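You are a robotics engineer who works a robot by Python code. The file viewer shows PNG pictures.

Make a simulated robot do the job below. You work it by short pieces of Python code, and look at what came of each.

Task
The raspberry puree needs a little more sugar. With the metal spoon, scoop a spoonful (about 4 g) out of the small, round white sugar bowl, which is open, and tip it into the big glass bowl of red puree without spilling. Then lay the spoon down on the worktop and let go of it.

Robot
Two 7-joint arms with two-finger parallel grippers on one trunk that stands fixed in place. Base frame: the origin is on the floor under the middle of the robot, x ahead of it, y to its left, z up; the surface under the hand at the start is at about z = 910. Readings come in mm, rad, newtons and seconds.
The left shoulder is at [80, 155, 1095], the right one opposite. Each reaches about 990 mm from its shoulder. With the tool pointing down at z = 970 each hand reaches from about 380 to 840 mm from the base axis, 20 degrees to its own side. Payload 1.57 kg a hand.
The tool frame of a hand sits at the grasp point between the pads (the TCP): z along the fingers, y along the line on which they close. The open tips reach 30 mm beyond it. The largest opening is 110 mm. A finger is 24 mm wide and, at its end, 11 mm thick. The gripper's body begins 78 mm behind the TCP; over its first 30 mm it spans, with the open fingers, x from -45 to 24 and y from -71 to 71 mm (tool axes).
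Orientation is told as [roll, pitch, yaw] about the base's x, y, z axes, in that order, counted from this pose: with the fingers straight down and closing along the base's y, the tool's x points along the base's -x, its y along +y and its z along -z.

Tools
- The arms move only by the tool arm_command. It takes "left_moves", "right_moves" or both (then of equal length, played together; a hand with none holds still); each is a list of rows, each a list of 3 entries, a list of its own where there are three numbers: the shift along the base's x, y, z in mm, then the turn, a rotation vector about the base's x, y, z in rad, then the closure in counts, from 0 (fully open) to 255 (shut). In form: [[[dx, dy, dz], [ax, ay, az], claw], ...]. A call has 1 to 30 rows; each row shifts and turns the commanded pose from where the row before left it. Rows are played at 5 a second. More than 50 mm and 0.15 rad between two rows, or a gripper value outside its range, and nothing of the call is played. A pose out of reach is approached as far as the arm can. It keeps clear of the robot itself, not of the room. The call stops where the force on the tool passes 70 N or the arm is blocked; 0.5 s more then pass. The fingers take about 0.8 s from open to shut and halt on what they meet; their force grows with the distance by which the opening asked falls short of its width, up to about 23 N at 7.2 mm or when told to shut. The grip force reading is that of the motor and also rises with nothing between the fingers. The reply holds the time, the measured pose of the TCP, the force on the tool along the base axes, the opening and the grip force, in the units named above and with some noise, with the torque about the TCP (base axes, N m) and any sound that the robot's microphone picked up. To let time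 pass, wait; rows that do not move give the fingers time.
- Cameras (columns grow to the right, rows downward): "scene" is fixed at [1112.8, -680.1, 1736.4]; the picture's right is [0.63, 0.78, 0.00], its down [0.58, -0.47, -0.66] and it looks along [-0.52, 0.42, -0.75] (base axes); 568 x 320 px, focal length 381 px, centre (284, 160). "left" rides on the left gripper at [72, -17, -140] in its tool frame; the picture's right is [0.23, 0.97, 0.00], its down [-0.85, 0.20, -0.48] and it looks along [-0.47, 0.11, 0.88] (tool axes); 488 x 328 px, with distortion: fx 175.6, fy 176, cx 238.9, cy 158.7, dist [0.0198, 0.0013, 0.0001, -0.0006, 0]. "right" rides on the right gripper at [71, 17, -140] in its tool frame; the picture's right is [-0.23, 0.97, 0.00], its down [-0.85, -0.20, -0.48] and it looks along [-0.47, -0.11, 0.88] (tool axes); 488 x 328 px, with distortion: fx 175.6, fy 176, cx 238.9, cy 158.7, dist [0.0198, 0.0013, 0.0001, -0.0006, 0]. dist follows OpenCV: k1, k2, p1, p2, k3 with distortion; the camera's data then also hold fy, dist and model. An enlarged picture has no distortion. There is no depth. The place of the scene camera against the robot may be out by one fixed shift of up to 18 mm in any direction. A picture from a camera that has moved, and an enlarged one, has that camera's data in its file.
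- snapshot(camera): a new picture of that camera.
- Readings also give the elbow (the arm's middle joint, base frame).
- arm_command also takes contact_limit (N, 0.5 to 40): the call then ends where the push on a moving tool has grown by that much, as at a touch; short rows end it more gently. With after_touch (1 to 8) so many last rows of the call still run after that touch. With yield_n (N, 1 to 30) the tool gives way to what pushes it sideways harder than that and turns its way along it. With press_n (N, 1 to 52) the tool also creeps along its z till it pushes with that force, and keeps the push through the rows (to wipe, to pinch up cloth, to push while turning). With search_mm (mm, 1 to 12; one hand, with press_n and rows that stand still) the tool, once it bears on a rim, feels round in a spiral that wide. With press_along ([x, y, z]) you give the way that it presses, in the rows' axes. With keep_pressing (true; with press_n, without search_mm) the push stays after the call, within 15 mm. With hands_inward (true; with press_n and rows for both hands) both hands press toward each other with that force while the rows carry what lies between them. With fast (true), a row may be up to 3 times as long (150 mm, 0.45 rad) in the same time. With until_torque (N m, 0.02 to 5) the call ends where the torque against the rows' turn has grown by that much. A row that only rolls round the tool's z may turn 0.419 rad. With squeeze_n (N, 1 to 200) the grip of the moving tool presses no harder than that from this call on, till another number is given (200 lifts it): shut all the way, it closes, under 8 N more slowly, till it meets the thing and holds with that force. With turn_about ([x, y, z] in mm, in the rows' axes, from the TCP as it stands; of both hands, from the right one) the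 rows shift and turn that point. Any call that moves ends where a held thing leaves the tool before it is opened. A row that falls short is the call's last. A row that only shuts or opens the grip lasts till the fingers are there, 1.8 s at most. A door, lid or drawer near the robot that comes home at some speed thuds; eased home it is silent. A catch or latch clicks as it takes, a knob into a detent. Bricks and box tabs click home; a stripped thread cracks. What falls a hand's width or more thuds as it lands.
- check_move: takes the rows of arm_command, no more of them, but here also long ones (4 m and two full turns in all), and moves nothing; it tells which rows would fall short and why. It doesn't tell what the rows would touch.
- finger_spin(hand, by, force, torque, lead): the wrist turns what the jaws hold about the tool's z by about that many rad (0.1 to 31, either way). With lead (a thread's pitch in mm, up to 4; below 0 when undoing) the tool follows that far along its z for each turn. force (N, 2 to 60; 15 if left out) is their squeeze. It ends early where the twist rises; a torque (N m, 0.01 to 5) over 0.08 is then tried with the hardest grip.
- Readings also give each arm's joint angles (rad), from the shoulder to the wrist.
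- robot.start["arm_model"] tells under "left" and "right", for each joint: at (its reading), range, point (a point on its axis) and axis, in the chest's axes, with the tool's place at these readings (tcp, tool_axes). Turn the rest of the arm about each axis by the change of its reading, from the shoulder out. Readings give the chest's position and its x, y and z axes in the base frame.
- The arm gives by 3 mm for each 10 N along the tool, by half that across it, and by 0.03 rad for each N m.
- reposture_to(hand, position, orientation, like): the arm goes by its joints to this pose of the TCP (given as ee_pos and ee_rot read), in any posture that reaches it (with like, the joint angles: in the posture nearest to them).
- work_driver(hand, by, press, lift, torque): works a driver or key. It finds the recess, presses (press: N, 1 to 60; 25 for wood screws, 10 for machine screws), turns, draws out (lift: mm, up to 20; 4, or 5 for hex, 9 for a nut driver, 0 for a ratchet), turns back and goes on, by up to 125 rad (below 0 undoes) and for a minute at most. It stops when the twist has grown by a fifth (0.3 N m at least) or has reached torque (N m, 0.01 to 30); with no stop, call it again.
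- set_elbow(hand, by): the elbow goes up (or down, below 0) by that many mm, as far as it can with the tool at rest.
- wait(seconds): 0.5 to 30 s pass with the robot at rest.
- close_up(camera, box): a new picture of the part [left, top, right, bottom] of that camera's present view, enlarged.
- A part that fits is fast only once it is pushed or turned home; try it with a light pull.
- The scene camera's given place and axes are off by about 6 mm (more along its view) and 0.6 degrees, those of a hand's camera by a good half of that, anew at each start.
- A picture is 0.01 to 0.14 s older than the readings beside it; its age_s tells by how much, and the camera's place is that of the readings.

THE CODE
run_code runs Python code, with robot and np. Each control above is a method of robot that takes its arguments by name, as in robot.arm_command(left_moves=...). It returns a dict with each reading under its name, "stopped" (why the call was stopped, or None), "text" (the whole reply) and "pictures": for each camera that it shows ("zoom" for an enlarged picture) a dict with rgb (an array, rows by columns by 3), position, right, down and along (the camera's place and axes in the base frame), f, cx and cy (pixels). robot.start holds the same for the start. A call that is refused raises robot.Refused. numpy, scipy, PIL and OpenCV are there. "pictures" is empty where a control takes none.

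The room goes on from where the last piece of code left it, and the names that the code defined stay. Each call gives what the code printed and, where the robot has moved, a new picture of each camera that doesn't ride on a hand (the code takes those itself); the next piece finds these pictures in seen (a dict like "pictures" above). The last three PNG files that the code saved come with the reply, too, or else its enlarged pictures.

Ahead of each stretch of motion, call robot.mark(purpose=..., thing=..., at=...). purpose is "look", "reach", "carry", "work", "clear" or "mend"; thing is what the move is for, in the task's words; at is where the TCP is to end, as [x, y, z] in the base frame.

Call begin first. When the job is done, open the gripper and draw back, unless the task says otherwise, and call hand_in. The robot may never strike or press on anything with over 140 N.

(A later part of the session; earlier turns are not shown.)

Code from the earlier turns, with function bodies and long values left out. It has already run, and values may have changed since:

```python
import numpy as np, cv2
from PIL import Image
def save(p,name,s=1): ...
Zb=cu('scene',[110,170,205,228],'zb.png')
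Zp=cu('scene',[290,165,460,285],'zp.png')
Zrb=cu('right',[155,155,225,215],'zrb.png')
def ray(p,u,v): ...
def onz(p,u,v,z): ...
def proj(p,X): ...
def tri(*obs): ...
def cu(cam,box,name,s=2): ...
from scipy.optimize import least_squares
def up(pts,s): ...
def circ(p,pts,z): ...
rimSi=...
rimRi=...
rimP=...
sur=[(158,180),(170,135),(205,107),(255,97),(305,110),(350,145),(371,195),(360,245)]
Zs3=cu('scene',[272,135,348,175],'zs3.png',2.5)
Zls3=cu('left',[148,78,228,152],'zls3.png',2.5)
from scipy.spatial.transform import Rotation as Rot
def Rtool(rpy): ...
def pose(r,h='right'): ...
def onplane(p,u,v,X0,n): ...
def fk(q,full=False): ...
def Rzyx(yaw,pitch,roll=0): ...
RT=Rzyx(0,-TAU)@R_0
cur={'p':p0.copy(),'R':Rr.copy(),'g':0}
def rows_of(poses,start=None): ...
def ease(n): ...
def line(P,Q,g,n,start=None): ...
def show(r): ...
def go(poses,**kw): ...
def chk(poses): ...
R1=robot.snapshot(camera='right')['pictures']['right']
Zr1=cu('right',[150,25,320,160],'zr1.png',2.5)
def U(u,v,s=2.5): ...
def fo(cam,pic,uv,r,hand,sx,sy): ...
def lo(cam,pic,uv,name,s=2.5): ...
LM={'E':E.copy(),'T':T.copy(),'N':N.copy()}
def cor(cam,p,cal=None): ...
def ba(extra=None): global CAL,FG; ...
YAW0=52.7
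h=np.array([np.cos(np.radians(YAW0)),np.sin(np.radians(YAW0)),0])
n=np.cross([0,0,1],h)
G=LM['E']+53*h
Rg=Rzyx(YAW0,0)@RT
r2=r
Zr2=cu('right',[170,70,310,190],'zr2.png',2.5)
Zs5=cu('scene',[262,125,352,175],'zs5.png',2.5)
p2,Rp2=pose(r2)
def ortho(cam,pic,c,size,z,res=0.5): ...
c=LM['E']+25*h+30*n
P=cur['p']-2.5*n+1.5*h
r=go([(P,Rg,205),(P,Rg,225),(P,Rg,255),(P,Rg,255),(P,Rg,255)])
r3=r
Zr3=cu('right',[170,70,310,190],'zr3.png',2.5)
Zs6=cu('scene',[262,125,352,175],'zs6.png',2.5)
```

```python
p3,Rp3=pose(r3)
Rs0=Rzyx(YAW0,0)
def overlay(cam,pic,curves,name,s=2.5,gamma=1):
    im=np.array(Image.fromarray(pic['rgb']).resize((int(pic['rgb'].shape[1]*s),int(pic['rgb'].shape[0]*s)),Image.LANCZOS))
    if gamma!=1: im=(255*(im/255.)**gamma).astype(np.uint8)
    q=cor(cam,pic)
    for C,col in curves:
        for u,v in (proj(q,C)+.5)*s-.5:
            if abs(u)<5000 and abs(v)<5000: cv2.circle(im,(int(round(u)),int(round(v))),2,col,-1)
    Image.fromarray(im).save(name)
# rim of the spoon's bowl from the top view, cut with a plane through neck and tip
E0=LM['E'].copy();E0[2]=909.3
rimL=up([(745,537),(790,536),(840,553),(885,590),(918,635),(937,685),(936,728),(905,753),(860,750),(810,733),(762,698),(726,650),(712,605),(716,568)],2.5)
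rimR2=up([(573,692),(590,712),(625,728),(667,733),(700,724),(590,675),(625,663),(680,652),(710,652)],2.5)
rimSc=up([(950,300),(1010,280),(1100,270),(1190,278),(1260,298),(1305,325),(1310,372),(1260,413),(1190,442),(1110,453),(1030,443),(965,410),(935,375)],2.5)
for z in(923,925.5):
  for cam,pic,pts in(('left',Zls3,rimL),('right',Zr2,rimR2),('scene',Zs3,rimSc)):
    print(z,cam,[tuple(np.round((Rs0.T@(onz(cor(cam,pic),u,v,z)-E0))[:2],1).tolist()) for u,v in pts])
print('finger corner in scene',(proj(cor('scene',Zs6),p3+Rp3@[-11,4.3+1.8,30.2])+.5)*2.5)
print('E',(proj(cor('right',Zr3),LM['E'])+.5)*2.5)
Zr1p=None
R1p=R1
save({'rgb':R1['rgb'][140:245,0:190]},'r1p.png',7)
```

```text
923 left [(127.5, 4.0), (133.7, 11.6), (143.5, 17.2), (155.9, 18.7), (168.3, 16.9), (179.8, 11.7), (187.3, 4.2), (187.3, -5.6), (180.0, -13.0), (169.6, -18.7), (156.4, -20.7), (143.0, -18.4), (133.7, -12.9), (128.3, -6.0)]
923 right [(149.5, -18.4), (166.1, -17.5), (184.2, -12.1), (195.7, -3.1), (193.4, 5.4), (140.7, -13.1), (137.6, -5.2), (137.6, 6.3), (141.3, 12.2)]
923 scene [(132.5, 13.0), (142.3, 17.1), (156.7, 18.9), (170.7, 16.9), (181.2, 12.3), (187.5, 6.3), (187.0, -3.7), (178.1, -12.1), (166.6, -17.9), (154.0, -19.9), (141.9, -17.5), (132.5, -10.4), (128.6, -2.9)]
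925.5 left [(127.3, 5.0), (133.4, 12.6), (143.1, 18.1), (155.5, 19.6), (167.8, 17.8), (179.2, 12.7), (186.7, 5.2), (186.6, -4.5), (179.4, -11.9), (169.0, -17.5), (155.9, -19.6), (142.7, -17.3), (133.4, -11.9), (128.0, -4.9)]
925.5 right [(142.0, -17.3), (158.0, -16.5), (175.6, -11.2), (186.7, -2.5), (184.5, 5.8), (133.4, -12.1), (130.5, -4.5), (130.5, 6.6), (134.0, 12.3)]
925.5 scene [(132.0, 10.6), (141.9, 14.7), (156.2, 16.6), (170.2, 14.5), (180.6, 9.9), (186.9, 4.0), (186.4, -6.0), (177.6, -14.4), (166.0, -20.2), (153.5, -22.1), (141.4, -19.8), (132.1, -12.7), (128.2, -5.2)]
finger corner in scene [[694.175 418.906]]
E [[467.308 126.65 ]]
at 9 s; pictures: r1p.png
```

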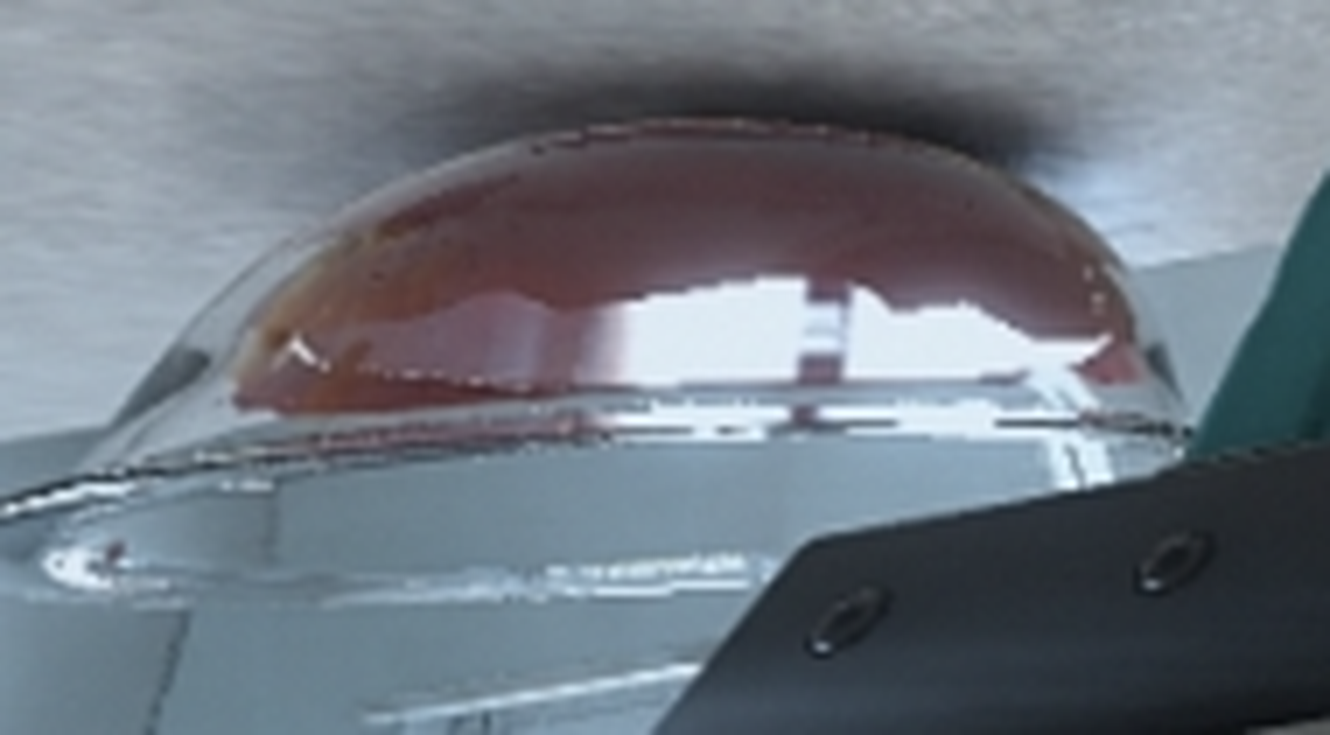

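```python
def fitrim(obs,x0):
    def f(x):
        out=[]
        for cam,pic,pts in obs:
            q=cor(cam,pic);a=np.linspace(0,2*np.pi,1440);C=np.c_[x[0]+x[3]*np.cos(a),x[1]+x[3]*np.sin(a),np.full(a.size,x[2])]
            uv=proj(q,C)
            for p in pts:
                d=np.linalg.norm(uv-p,axis=1);i=d.argmin();t=uv[(i+1)%1439]-uv[i-1];t/=np.linalg.norm(t)
                e=p-uv[i];out.append((e[0]*t[1]-e[1]*t[0])/q['f']*((C[i]-q['position'])@q['along']))
        return out
    s=least_squares(f,x0,diff_step=None,x_scale=1);return s.x,np.std(s.fun)
rp=up([(0,515),(200,465),(450,442),(700,432),(950,430),(1180,438),(100,605),(400,605),(700,592)],7)+[0,140]
PB,e=fitrim([('scene',Zp,np.array(rimP,float)),('right',R1,rp)],[874,-234,1000,126]);print('puree rim',PB,e)
for z in (950,960,970,980): print('puree surf',z,circ(cor('scene',Zp),sur,z))
SB,e=fitrim([('scene',Zb,rimSi),('right',Zrb,rimRi)],[477,-586,977,35.5]);print('sugar',SB,e)
# spoon frame: origin at the tip, x along the spoon, z up as it lay
TIP_t=RT.T@np.array([134.0,0,925.3-940.7]);print(Rs0.T@(LM['T']-p3),Rs0.T@(LM['E']-p3))
def sp(tip,yaw,pitch,roll=0,ref=(0,0,0)):
    Rs=Rzyx(yaw,pitch,roll);R=Rs@RT
    return np.array(tip)-Rs@np.array(ref,float)-R@TIP_t,R,255
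YS=-20;hs=np.array([np.cos(np.radians(YS)),np.sin(np.radians(YS)),0]);ns=np.cross([0,0,1],hs)
print(sp(np.r_[SB[:2],1010]+70*ns-20*hs,YS+8,55)[0],sp(np.r_[SB[:2],925]-10*hs,YS,68)[0],sp(np.r_[SB[:2],990]+28*hs,YS,0)[0])
```

```text
puree rim [ 876.359 -241.781 1006.294  126.018] 1.245374169964265
puree surf 950 (array([ 874.993, -240.246,   93.505]), np.float64(0.34176783559105983))
puree surf 960 (array([ 878.03 , -245.998,   92.315]), np.float64(0.3374156235035804))
puree surf 970 (array([ 881.068, -251.749,   91.124]), np.float64(0.33306341141606555))
puree surf 980 (array([ 884.105, -257.501,   89.933]), np.float64(0.32871119932853937))
sugar [ 479.134 -585.358  975.81    35.495] 0.5637582641033381
[132.72   -1.798 -15.38 ] [-54.586  -0.371 -28.054]
[ 421.441 -499.382 1128.599] [ 435.984 -569.653 1055.012] [ 379.526 -549.104 1005.4  ]
at 9 s; pictures: none, as the robot has not moved
```

```python
def tip_of(p,R): return p+R@TIP_t
def bez(pts,s):
    pts=[np.array(p,float) for p in pts]
    while len(pts)>1: pts=[a*(1-s)+b*s for a,b in zip(pts[:-1],pts[1:])]
    return pts[0]
Pv,Rv,_=sp(np.r_[SB[:2],1012]+62*ns-18*hs,YS+6,56)
s0=cur['p'].copy();path=[]
for s in ease(18):
    a=np.clip((s-0.04)/0.96,0,1);a=a*a*(2-a)*0.5+a*0.5*(a**0.3)
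    P=bez([s0,s0+[0,0,110],Pv+[25,90,0],Pv],s)
    path.append((P,Rzyx(YAW0+(YS+6-YAW0)*a,56*a)@RT,255))
for P,R,g in path: print(P.round(),tip_of(P,R).round())
chk(path)
```

```text
[ 556. -189.  944.] [637. -82. 929.]
[ 556. -190.  952.] [637. -83. 937.]
[ 554. -192.  965.] [636. -87. 949.]
[ 551. -199.  981.] [636. -96. 962.]
[ 546. -211. 1000.] [ 634. -111.  976.]
[ 538. -228. 1020.] [ 631. -136.  989.]
[ 527. -252. 1040.] [ 625. -169. 1000.]
[ 514. -281. 1060.] [ 617. -210. 1010.]
[ 499. -314. 1078.] [ 605. -257. 1016.]
[ 484. -348. 1093.] [ 589. -307. 1020.]
[ 469. -383. 1106.] [ 571. -356. 1022.]
[ 456. -415. 1116.] [ 552. -401. 1022.]
[ 445. -443. 1123.] [ 533. -440. 1021.]
[ 436. -466. 1128.] [ 516. -471. 1019.]
[ 430. -484. 1130.] [ 502. -494. 1017.]
[ 426. -496. 1131.] [ 492. -509. 1014.]
[ 424. -503. 1132.] [ 486. -518. 1013.]
[ 423. -506. 1132.] [ 483. -521. 1012.]
max step 40.91173313052186 0.15633572718587502 18
every row is in reach
at 9 s; pictures: scene
```

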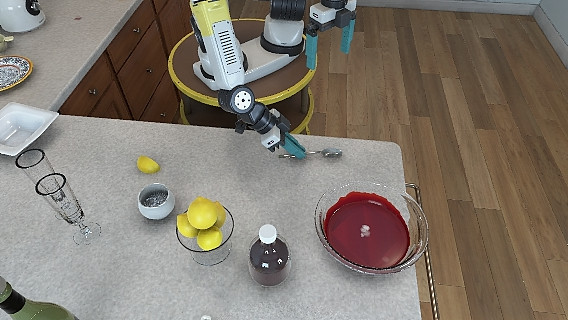

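```python
path=[]
for s in ease(20):
    a=np.clip((s-0.04)/0.96,0,1);a=a*a*(2-a)*0.5+a*0.5*(a**0.3)
    path.append((bez([s0,s0+[0,0,110],Pv+[25,90,0],Pv],s),Rzyx(YAW0+(YS+6-YAW0)*a,56*a)@RT,255))
robot.mark(purpose='carry',thing='metal spoon to the sugar bowl',at=[float(x) for x in Pv])
r=go(path);r4=r
R4=robot.snapshot(camera='right')['pictures']['right'];save(R4,'r4.png',2.5)
Zr4=cu('right',[170,70,310,190],'zr4.png',2.5)
Zs7=cu('scene',[115,70,255,225],'zs7.png',2.5)
```

```text
{'stopped': None, 'time_s': 13.2, 'right_ee_pos': [420.2, -505.0, 1131.7], 'right_ee_rot': [-0.004, 0.281, -0.245], 'right_wrist_force': [0.2, 0.8, -0.4], 'right_wrist_torque': [-0.02, -0.02, -0.05], 'right_opening': 8.6, 'right_finger_force': 23.3, 'right_joint angles': [0.253, 0.372, -0.576, 1.442, -0.061, 1.504, -0.536], 'right_elbow': [241.8, -273.3, 1434.1]}
cmd [ 423.106 -505.902 1131.703] err [-2.906  0.902 -0.003] [-0.003  0.003  0.   ]
at 13 s; pictures: scene, r4.png, zr4.png, zs7.png
```

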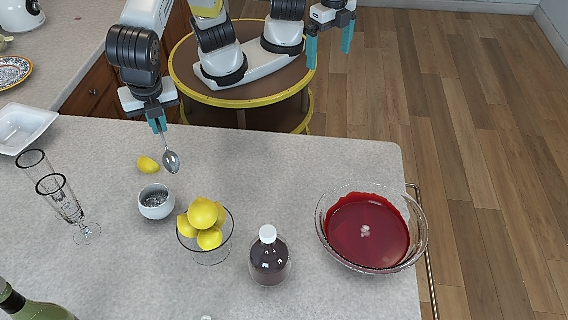

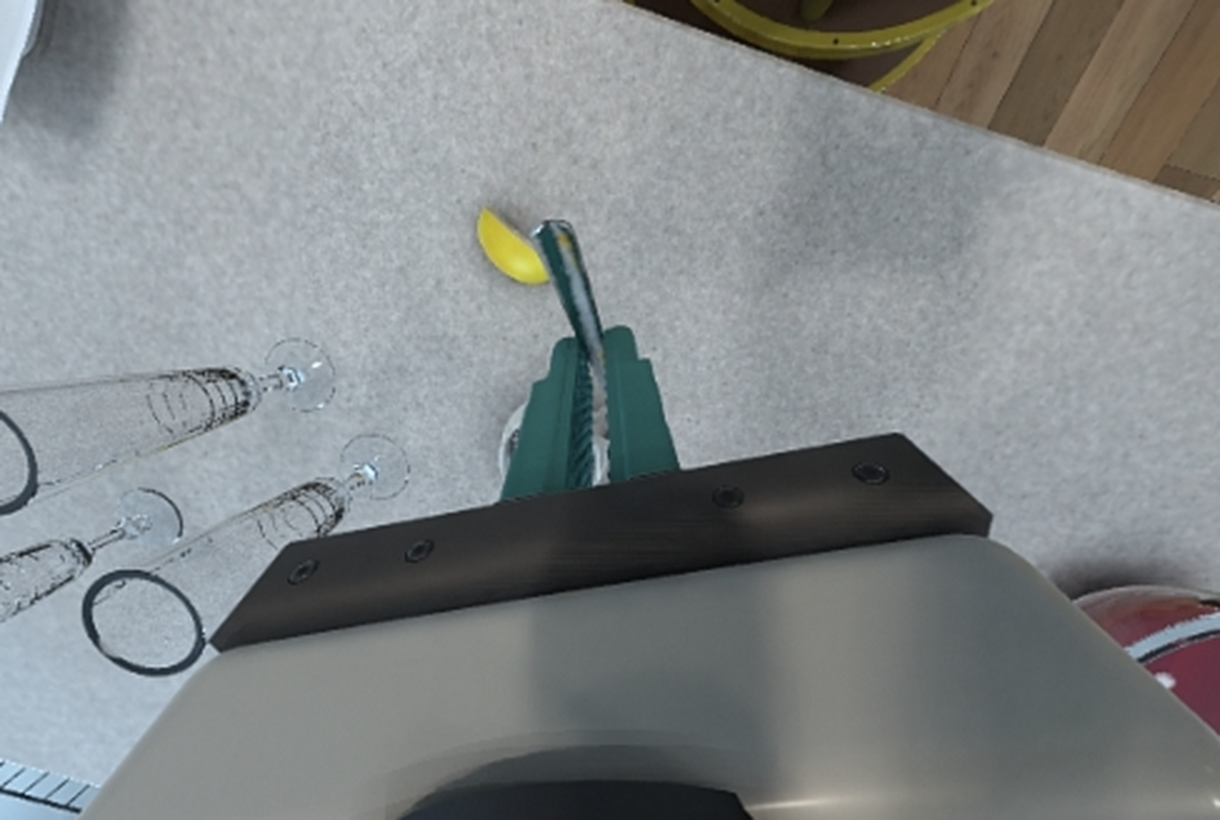

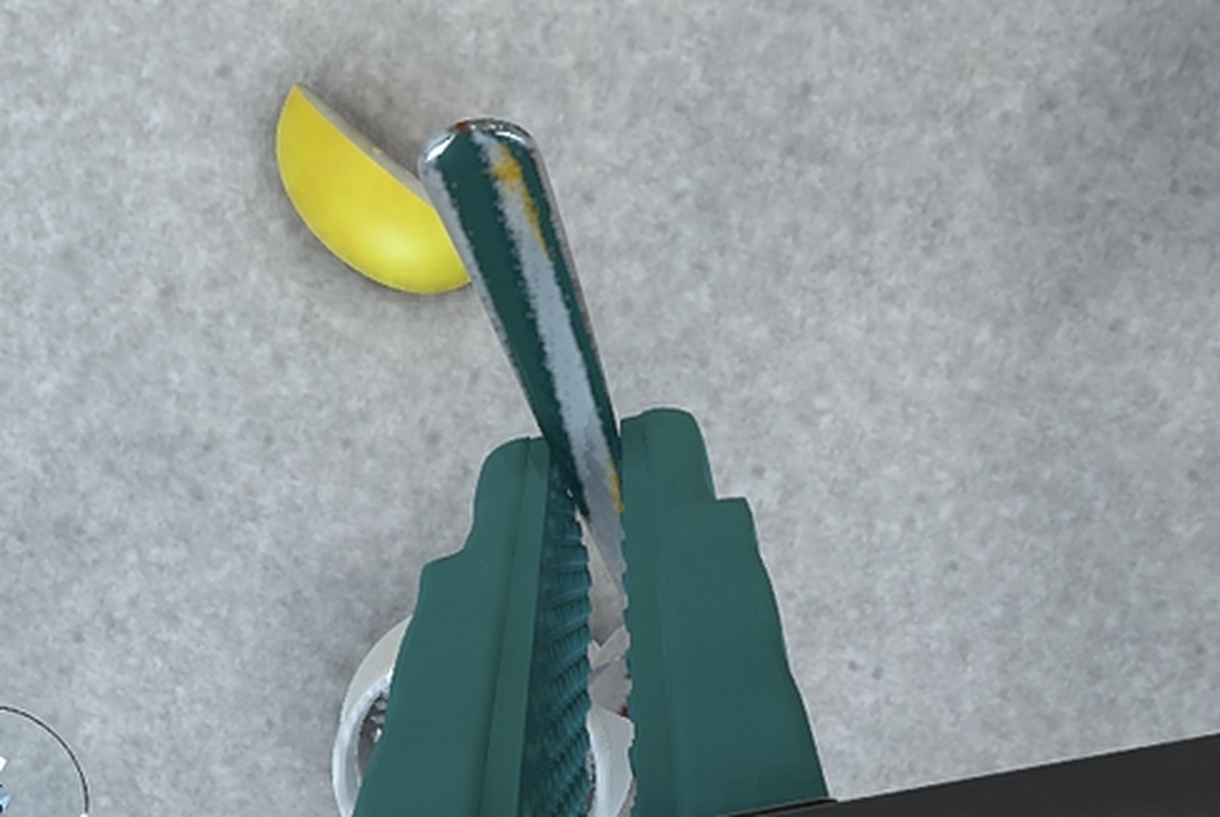

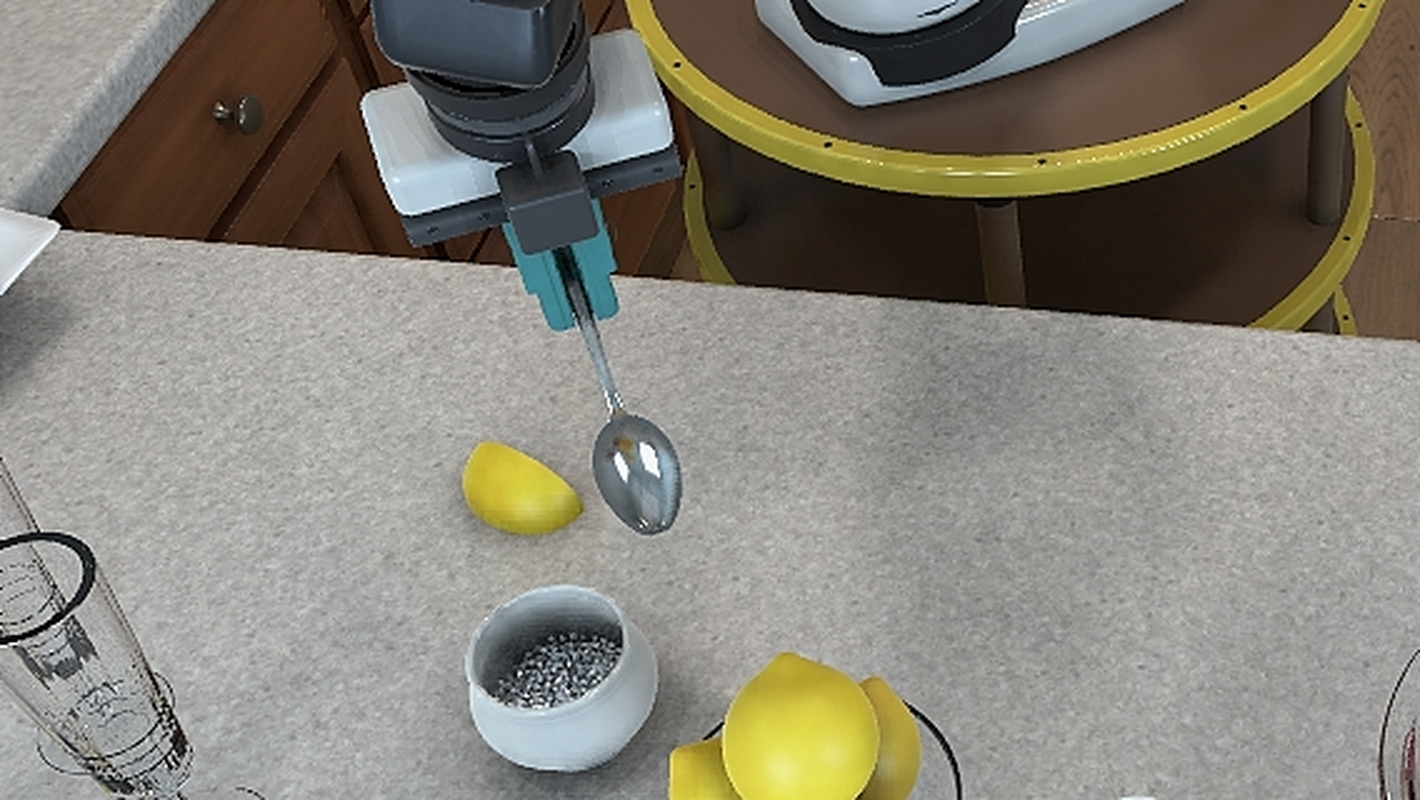

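```python
Zr5=cu('right',[190,150,265,205],'zr5.png',2.5)
Zs8=cu('scene',[130,108,210,182],'zs8.png',2.5)
Zs9=cu('scene',[125,140,205,195],'zs9.png',2.5)
# spoon model, origin at the tip
half=np.array([(187.5,0,925.3),(187,5,925),(179.7,12.3,924),(169,17.7,923.2),(156,19.6,923),(143,17.7,923.6),(133.4,12.2,925),(128,5,926.5),(117,3,927.6),(101,3.2,926.5),(86,3.5,924),(70,4,921),(55,4.6,918),(35,5.6,915),(8,6.1,913)])
def dens(P,k=4): return np.concatenate([np.linspace(a,b,k,endpoint=False) for a,b in zip(P[:-1],P[1:])]+[P[-1:]])
OUT=np.r_[dens(half),dens(half)*[1,-1,1]]-[187.5,0,925.3]
def spoon_w(p,R,pts=None): return p+(R@(TIP_t+((OUT if pts is None else pts)@RT)).T).T
def ring(c,r,z,n=90): a=np.linspace(0,2*np.pi,n,endpoint=False);return np.c_[c[0]+r*np.cos(a),c[1]+r*np.sin(a),np.full(n,z)]
p4,Rp4=pose(r4)
cv_=[(spoon_w(p4,Rp4),(255,0,0)),(ring(SB,SB[3],SB[2]),(0,255,0)),(ring(SB,SB[3]+3.6,SB[2]-1),(0,0,255)),(np.array([p4+Rp4@[-11,y,30.2] for y in(-6.1,6.1)]),(255,255,0))]
overlay('right',Zr5,cv_,'zr5.png');overlay('scene',Zs8,cv_,'zs8.png');overlay('scene',Zs9,cv_,'zs9.png')
```

```text
at 13 s; pictures: zr5.png, zs8.png, zs9.png
```

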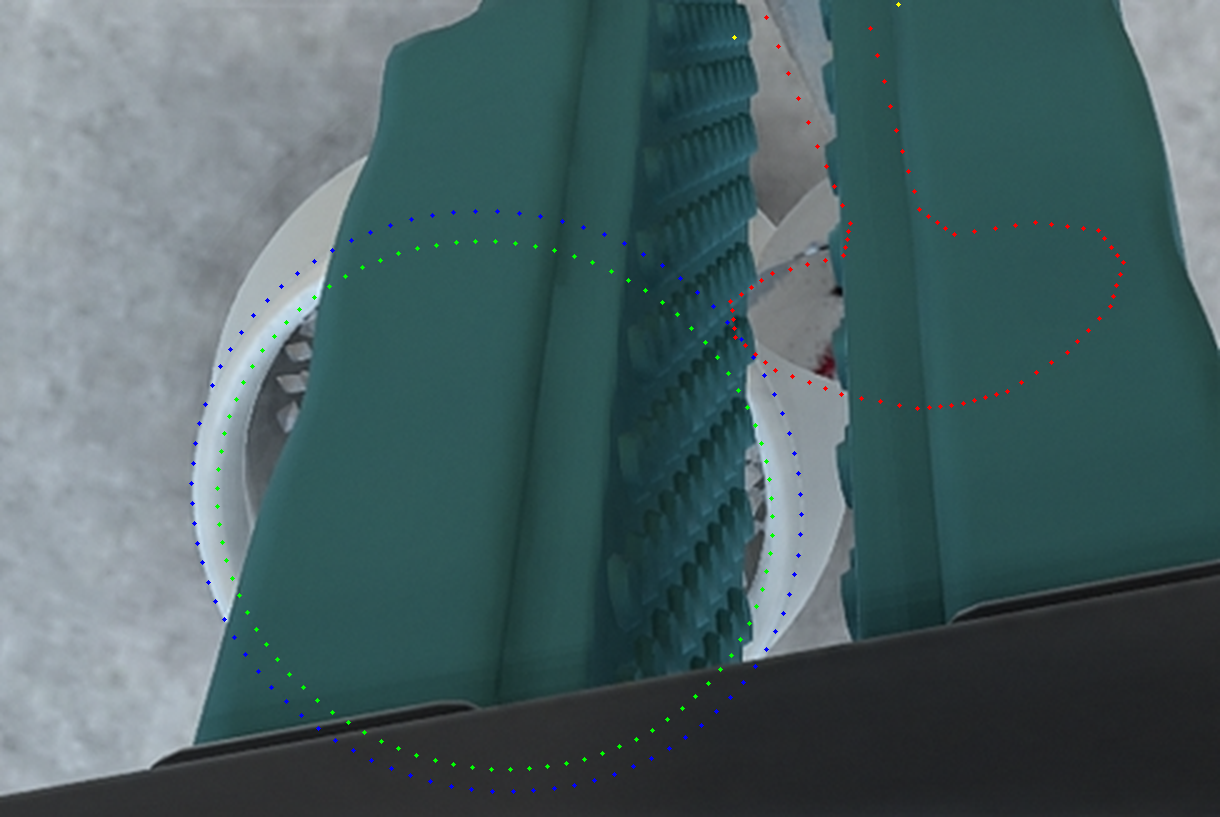

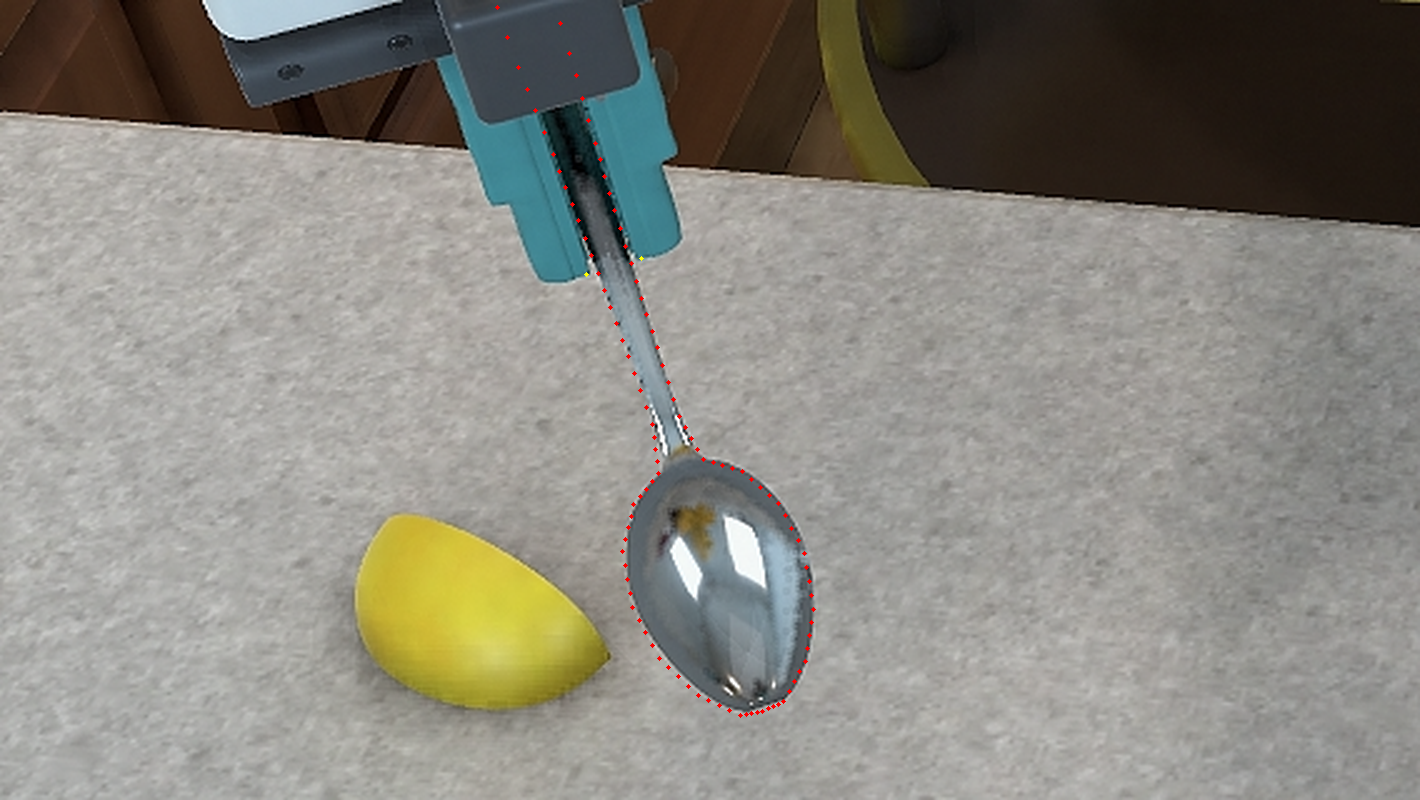

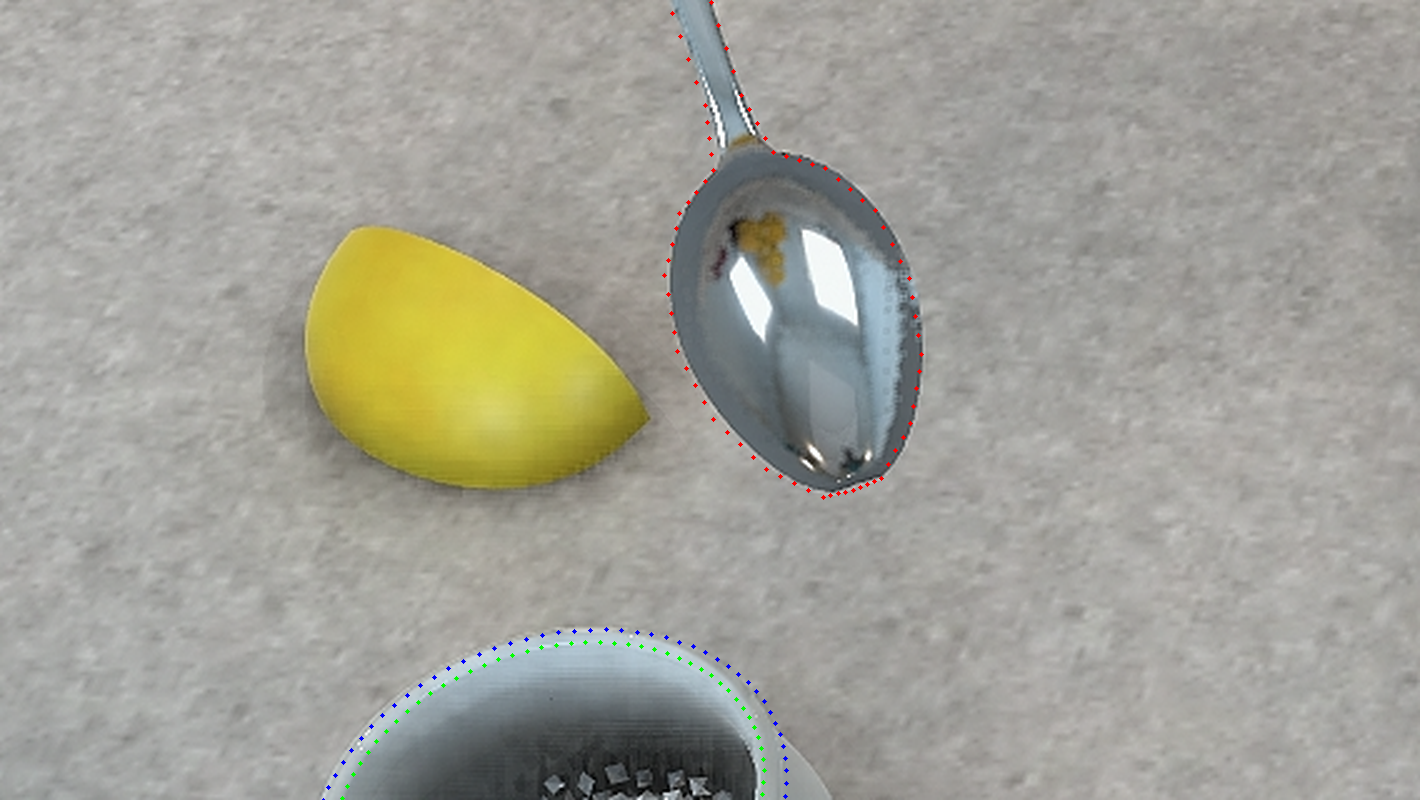

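```python
r5in=up([(316,308),(285,335),(748,425),(762,470),(766,520),(760,580)],2.5)
SB2,e=fitrim([('scene',Zb,rimSi[::2]),('right',Zrb,rimRi[::2]),('right',Zr5,r5in)],SB);print(SB2,e)
print(circ(cor('right',Zr5),r5in,975.8),circ(cor('scene',Zb),rimSi,975.8),circ(cor('right',Zrb),rimRi,975.8))
# underside of the spoon
rim=dens(half[:8],3);rim=np.r_[rim,rim*[1,-1,1]];bot=np.array([154,0,909.3])
UND=[np.c_[bot[0]+(rim[:,0]-bot[0])*q,rim[:,1]*q,bot[2]+(rim[:,2]-bot[2])*q**2.6] for q in np.linspace(0.1,1,10)]
hd=dens(half[7:12],8)-[0,0,3.2];UND=np.concatenate(UND+[hd,hd*[1,-1,1]])-[187.5,0,925.3]
prof=dens(np.array([(0,916),(20,916),(27,920),(31,925),(34.2,930),(37.3,935),(40,940),(41,945),(41,950),(39.5,955),(37.5,960),(35.5,965),(34.3,970),(35,974.5),(36.3,976.5),(38.5,976.5),(39.3,974)],float),12)
from matplotlib.path import Path as MP
```

```text
[ 479.352 -585.43   975.894   35.203] 0.5689806183602124
(array([ 479.628, -585.533,   34.769]), np.float64(0.07819433179393341)) (array([ 479.078, -585.553,   35.093]), np.float64(0.18512205178695781)) (array([ 478.878, -585.626,   36.374]), np.float64(0.43937277467613733))
Traceback (most recent call last):
  File "code23", line 10, in <module>
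    from matplotlib.path import Path as MP
ModuleNotFoundError: No module named 'matplotlib'
at 13 s; pictures: none, as the robot has not moved
```

```python
from scipy.spatial import cKDTree
from scipy.interpolate import PchipInterpolator
SB=np.array([479.3,-585.5,975.9,35.2])
kd=cKDTree(prof);tg=np.gradient(prof,axis=0);nrm=np.c_[-tg[:,1],tg[:,0]];nrm/=np.linalg.norm(nrm,axis=1)[:,None]
def clear(x,z,ph):
    W=UND@Rzyx(0,ph).T+[x,0,z];rz=np.c_[np.hypot(W[:,0],W[:,1]),W[:,2]]
    d,i=kd.query(rz);d=d*np.where(((rz-prof[i])*nrm[i]).sum(1)>=0,1,np.where(rz[:,1]>976.5,1,-1))
    front=UND[:,0]>-25;return d[front].min().round(1),d[~front].min().round(1)
for x,z in[(-8,985),(-8,970),(-8,955),(-8,945),(-7,935),(-4,927),(0,924),(6,922.5),(12,922.5),(18,924),(23,927),(28,932),(32,938),(34,945),(33.5,953),(31,961),(29.5,969),(29,977),(29,985)]:
    ok=[ph for ph in range(0,90) if clear(x,z,ph)[1]>=3.2]
    print(x,z,ok[0] if ok else None,clear(x,z,ok[0]) if ok else None)
```

```text
-8 985 21 (np.float64(2.8), np.float64(3.2))
-8 970 51 (np.float64(2.7), np.float64(3.4))
-8 955 71 (np.float64(4.2), np.float64(3.4))
-8 945 77 (np.float64(6.7), np.float64(3.7))
-7 935 77 (np.float64(11.0), np.float64(3.2))
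-4 927 71 (np.float64(11.0), np.float64(3.3))
0 924 63 (np.float64(8.0), np.float64(3.3))
6 922.5 56 (np.float64(6.5), np.float64(3.4))
12 922.5 52 (np.float64(6.5), np.float64(3.7))
18 924 48 (np.float64(7.9), np.float64(4.0))
23 927 44 (np.float64(7.5), np.float64(4.2))
28 932 39 (np.float64(6.3), np.float64(4.4))
32 938 33 (np.float64(6.1), np.float64(3.4))
34 945 28 (np.float64(6.9), np.float64(3.8))
33.5 953 22 (np.float64(6.3), np.float64(3.3))
31 961 17 (np.float64(5.7), np.float64(3.8))
29.5 969 11 (np.float64(4.9), np.float64(3.8))
29 977 4 (np.float64(6.5), np.float64(3.6))
29 985 0 (np.float64(11.0), np.float64(7.1))
at 13 s; pictures: none, as the robot has not moved
```

```python
cur['p'],cur['R']=p4.copy(),cur['R']
C0=np.r_[SB[:2],0]
def spb(x,z,ph,y=0,yaw=None): return sp(C0+x*hs+y*ns+[0,0,z],YS if yaw is None else yaw,ph)
t0=tip_of(cur['p'],cur['R'])-C0;k0=np.array([t0@hs,t0[2],56,t0@ns,YS+6]);print(k0)
path=[]
for s in ease(12):
    k=bez([k0,[-3,1014,62,10,YS+1],[-1,1012,66,0,YS],[-1,990,68,0,YS],[-1,948,68,0,YS]],s);path.append(spb(*k));print(k.round(1),clear(k[0],k[1],k[2]))
chk(path)
robot.mark(purpose='work',thing='scoop sugar with the metal spoon',at=[float(x) for x in path[-1][0]])
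```

```text
[ -21.244 1011.997   56.      61.93   -14.   ]
[ -19.8 1012.1   56.5   57.9  -14.4] (np.float64(38.0), np.float64(48.7))
[ -16.4 1012.4   57.7   47.9  -15.4] (np.float64(39.2), np.float64(49.1))
[ -12.  1012.4   59.5   35.1  -16.6] (np.float64(40.9), np.float64(49.7))
[  -7.9 1011.4   61.4   22.9  -17.8] (np.float64(41.9), np.float64(49.7))
[  -4.8 1008.5   63.3   13.   -18.7] (np.float64(41.0), np.float64(48.0))
[  -2.8 1003.    65.     6.4  -19.4] (np.float64(37.5), np.float64(43.6))
[ -1.7 994.5  66.3   2.6 -19.7] (np.float64(31.5), np.float64(36.3))
[ -1.2 983.6  67.2   0.8 -19.9] (np.float64(23.7), np.float64(26.6))
[ -1.  971.3  67.7   0.2 -20. ] (np.float64(16.2), np.float64(16.7))
[ -1.  959.8  67.9   0.  -20. ] (np.float64(10.8), np.float64(10.2))
[ -1.  951.3  68.    0.  -20. ] (np.float64(9.9), np.float64(6.8))
[ -1. 948.  68.   0. -20.] (np.float64(10.6), np.float64(5.7))
max step 13.899814620923765 0.039984467618755556 12
every row is in reach
at 13 s; pictures: scene
```

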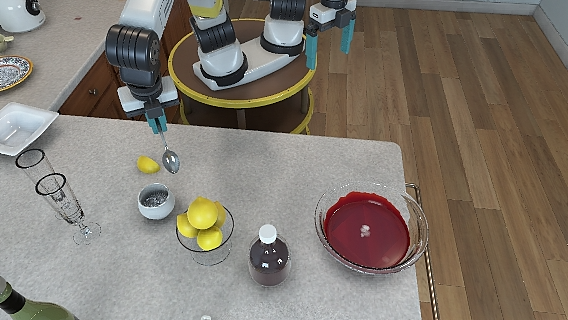

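```python
path=[spb(*bez([k0,[-3,1014,62,10,YS+1],[-1,1012,66,0,YS],[-1,990,68,0,YS],[-1,948,68,0,YS]],s)) for s in ease(9)]
r=go(path);r5=r
def look(r,tag,box=[118,150,194,222],rc=True):
    p,R=pose(r);t=tip_of(p,R)-C0;print('tip in bowl frame',round(t@hs,1),round(t@ns,1),round(t[2],1),Rot.from_matrix(R@RT.T).as_euler('ZYX',degrees=True))
    cv_=[(spoon_w(p,R),(255,0,0)),(ring(SB,SB[3],SB[2],40),(0,255,0))]
    Z=cu('scene',box,tag+'s.png',2.5);overlay('scene',Z,cv_,tag+'s.png');Z2=None
    if rc: Z2=cu('right',[170,70,310,190],tag+'r.png',2.5);overlay('right',Z2,cv_,tag+'r.png')
    return Z,Z2
Za,Zar=look(r,'a')
```

```text
{'stopped': None, 'time_s': 15.4, 'right_ee_pos': [443.9, -572.3, 1078.5], 'right_ee_rot': [0.001, 0.484, -0.347], 'right_wrist_force': [0.4, -0.2, -0.3], 'right_wrist_torque': [-0.02, 0.02, 0.0], 'right_opening': 8.6, 'right_finger_force': 22.7, 'right_joint angles': [0.44, 0.738, -0.602, 1.03, 0.035, 1.752, -0.581], 'right_elbow': [328.3, -339.0, 1337.1]}
cmd [ 444.608 -572.873 1078.012] err [-0.708  0.573  0.488] [-0.001 -0.005  0.002]
tip in bowl frame -1.3 0.5 948.7 [-19.784  67.731   0.134]
at 15 s; pictures: scene, as.png, ar.png
```

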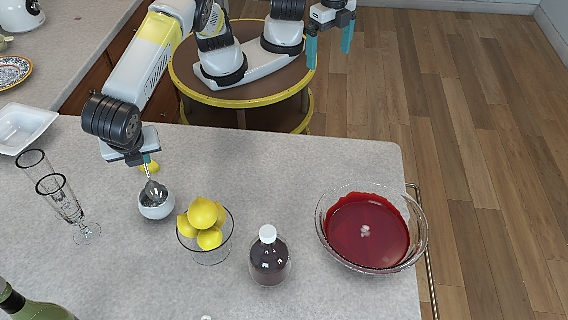

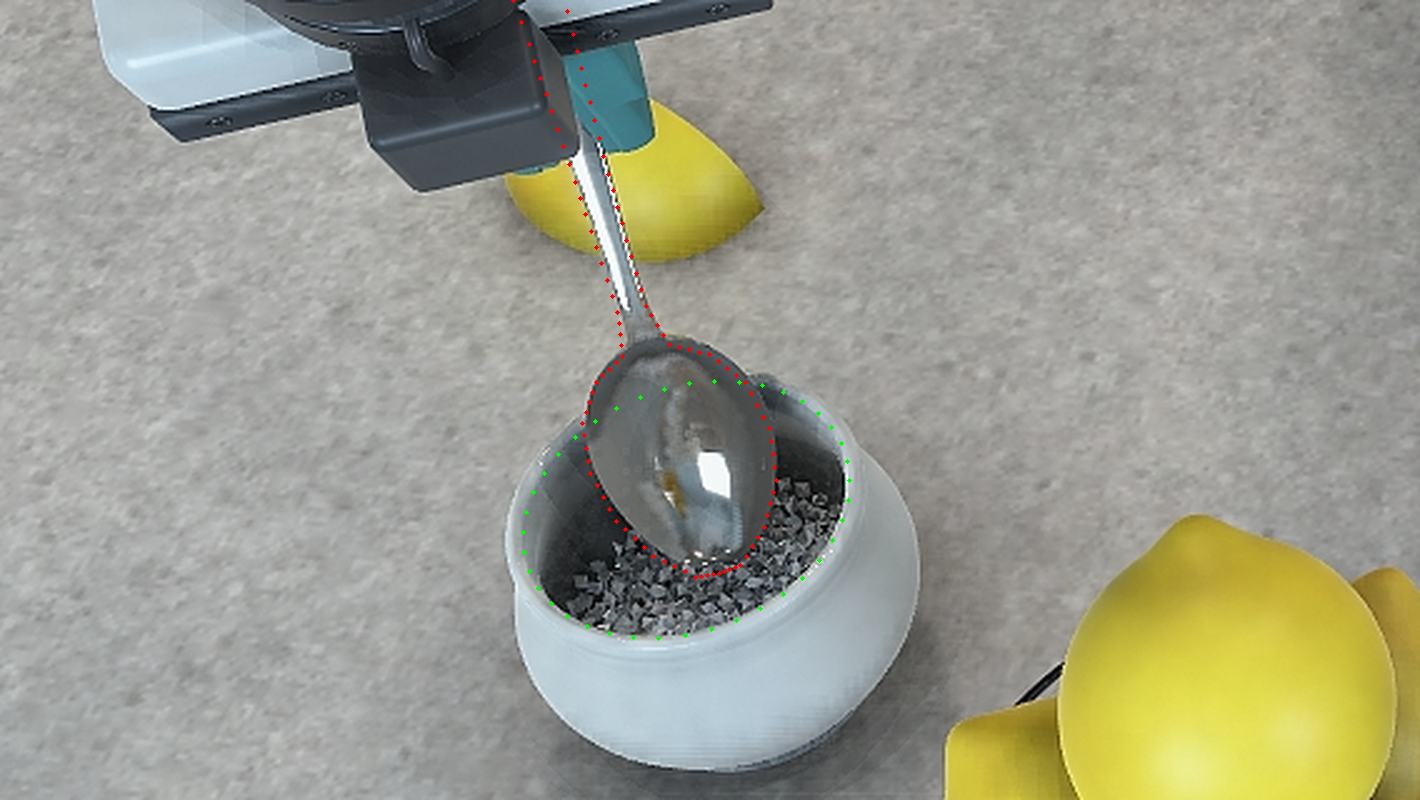

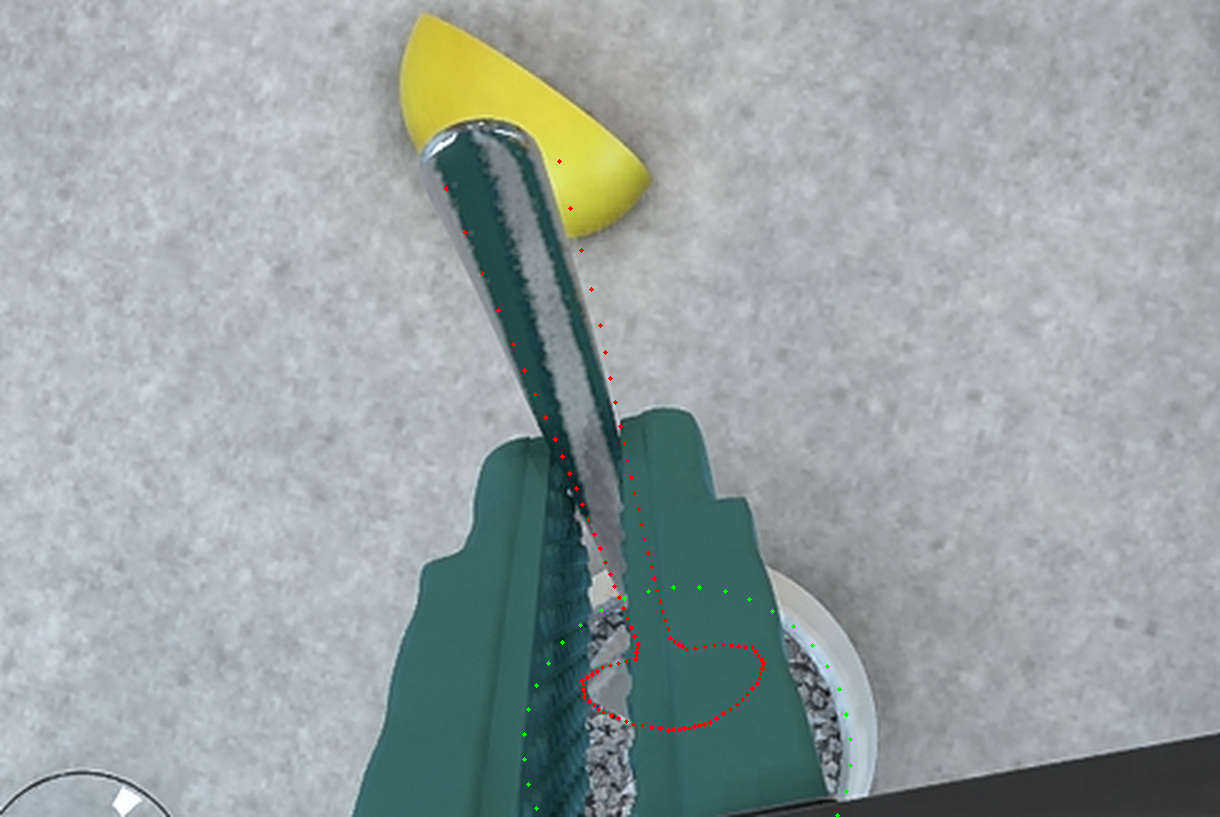

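```python
KEY=np.array([(-1,948,68),(-1,936,68),(0.5,927,65),(5.5,922.3,58),(12,921.5,52.7),(19,923.2,47.7),(25,927,42.5),(30,932.5,37.5),(33.3,939,32.3),(34.7,946,27.3),(33.8,954,21.7),(31.5,962,16.3),(30,970,10.3),(29.5,978,4),(28.5,988,0),(27,998,-1)],float)
sk=np.r_[0,np.cumsum(np.linalg.norm(np.diff(KEY*[1,1,0.7],axis=0),axis=1))];KI=PchipInterpolator(sk,KEY)
ss=np.linspace(0,sk[9],18)[1:]
for s in ss: print(KI(s).round(1),clear(*KI(s)))
path=[spb(*KI(s)) for s in ss];chk(path)
robot.mark(purpose='work',thing='scoop sugar with the metal spoon',at=[float(x) for x in path[-1][0]])
r=go(path,contact_limit=5);r6=r
Zb6,Zb6r=look(r,'b')
```

```text
[ -1.  943.4  68. ] (np.float64(11.8), np.float64(4.6))
[ -1.  938.8  68. ] (np.float64(13.5), np.float64(3.8))
[ -0.9 934.3  67.9] (np.float64(15.2), np.float64(3.4))
[ -0.2 929.6  66.4] (np.float64(13.6), np.float64(3.8))
[  1.  926.   64.1] (np.float64(10.0), np.float64(4.5))
[  3.8 923.1  60.1] (np.float64(7.1), np.float64(5.6))
[  7.2 921.9  56.4] (np.float64(6.0), np.float64(4.6))
[ 11.3 921.5  53.2] (np.float64(5.5), np.float64(4.1))
[ 15.4 922.   50.3] (np.float64(6.0), np.float64(3.7))
[ 19.3 923.3  47.5] (np.float64(6.7), np.float64(3.6))
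[ 22.8 925.3  44.5] (np.float64(6.6), np.float64(3.4))
[ 26.  927.9  41.6] (np.float64(5.7), np.float64(3.4))
[ 28.9 930.9  38.8] (np.float64(5.0), np.float64(3.9))
[ 31.1 934.3  36. ] (np.float64(4.9), np.float64(4.0))
[ 33.  938.   33.1] (np.float64(5.2), np.float64(4.0))
[ 34.1 941.9  30.2] (np.float64(6.1), np.float64(4.0))
[ 34.7 946.   27.3] (np.float64(6.3), np.float64(4.1))
max step 8.793072553585628 0.07065525460829603 17
every row is in reach
{'stopped': None, 'time_s': 19.5, 'right_ee_pos': [407.1, -559.6, 1021.1], 'right_ee_rot': [-0.005, -0.222, -0.346], 'right_wrist_force': [-0.2, 0.9, -0.8], 'right_wrist_torque': [0.03, 0.0, -0.03], 'right_opening': 8.6, 'right_finger_force': 22.9, 'right_joint angles': [0.463, 0.267, -0.532, 1.88, 0.255, 0.728, -0.792], 'right_elbow': [192.4, -291.4, 1448.1]}
cmd [ 406.651 -559.058 1021.144] err [ 0.449 -0.542 -0.044] [-0.005  0.001  0.002]
tip in bowl frame 35.3 -0.5 946.0 [-20.032  27.28   -0.314]
at 20 s; pictures: scene, bs.png, br.png
```

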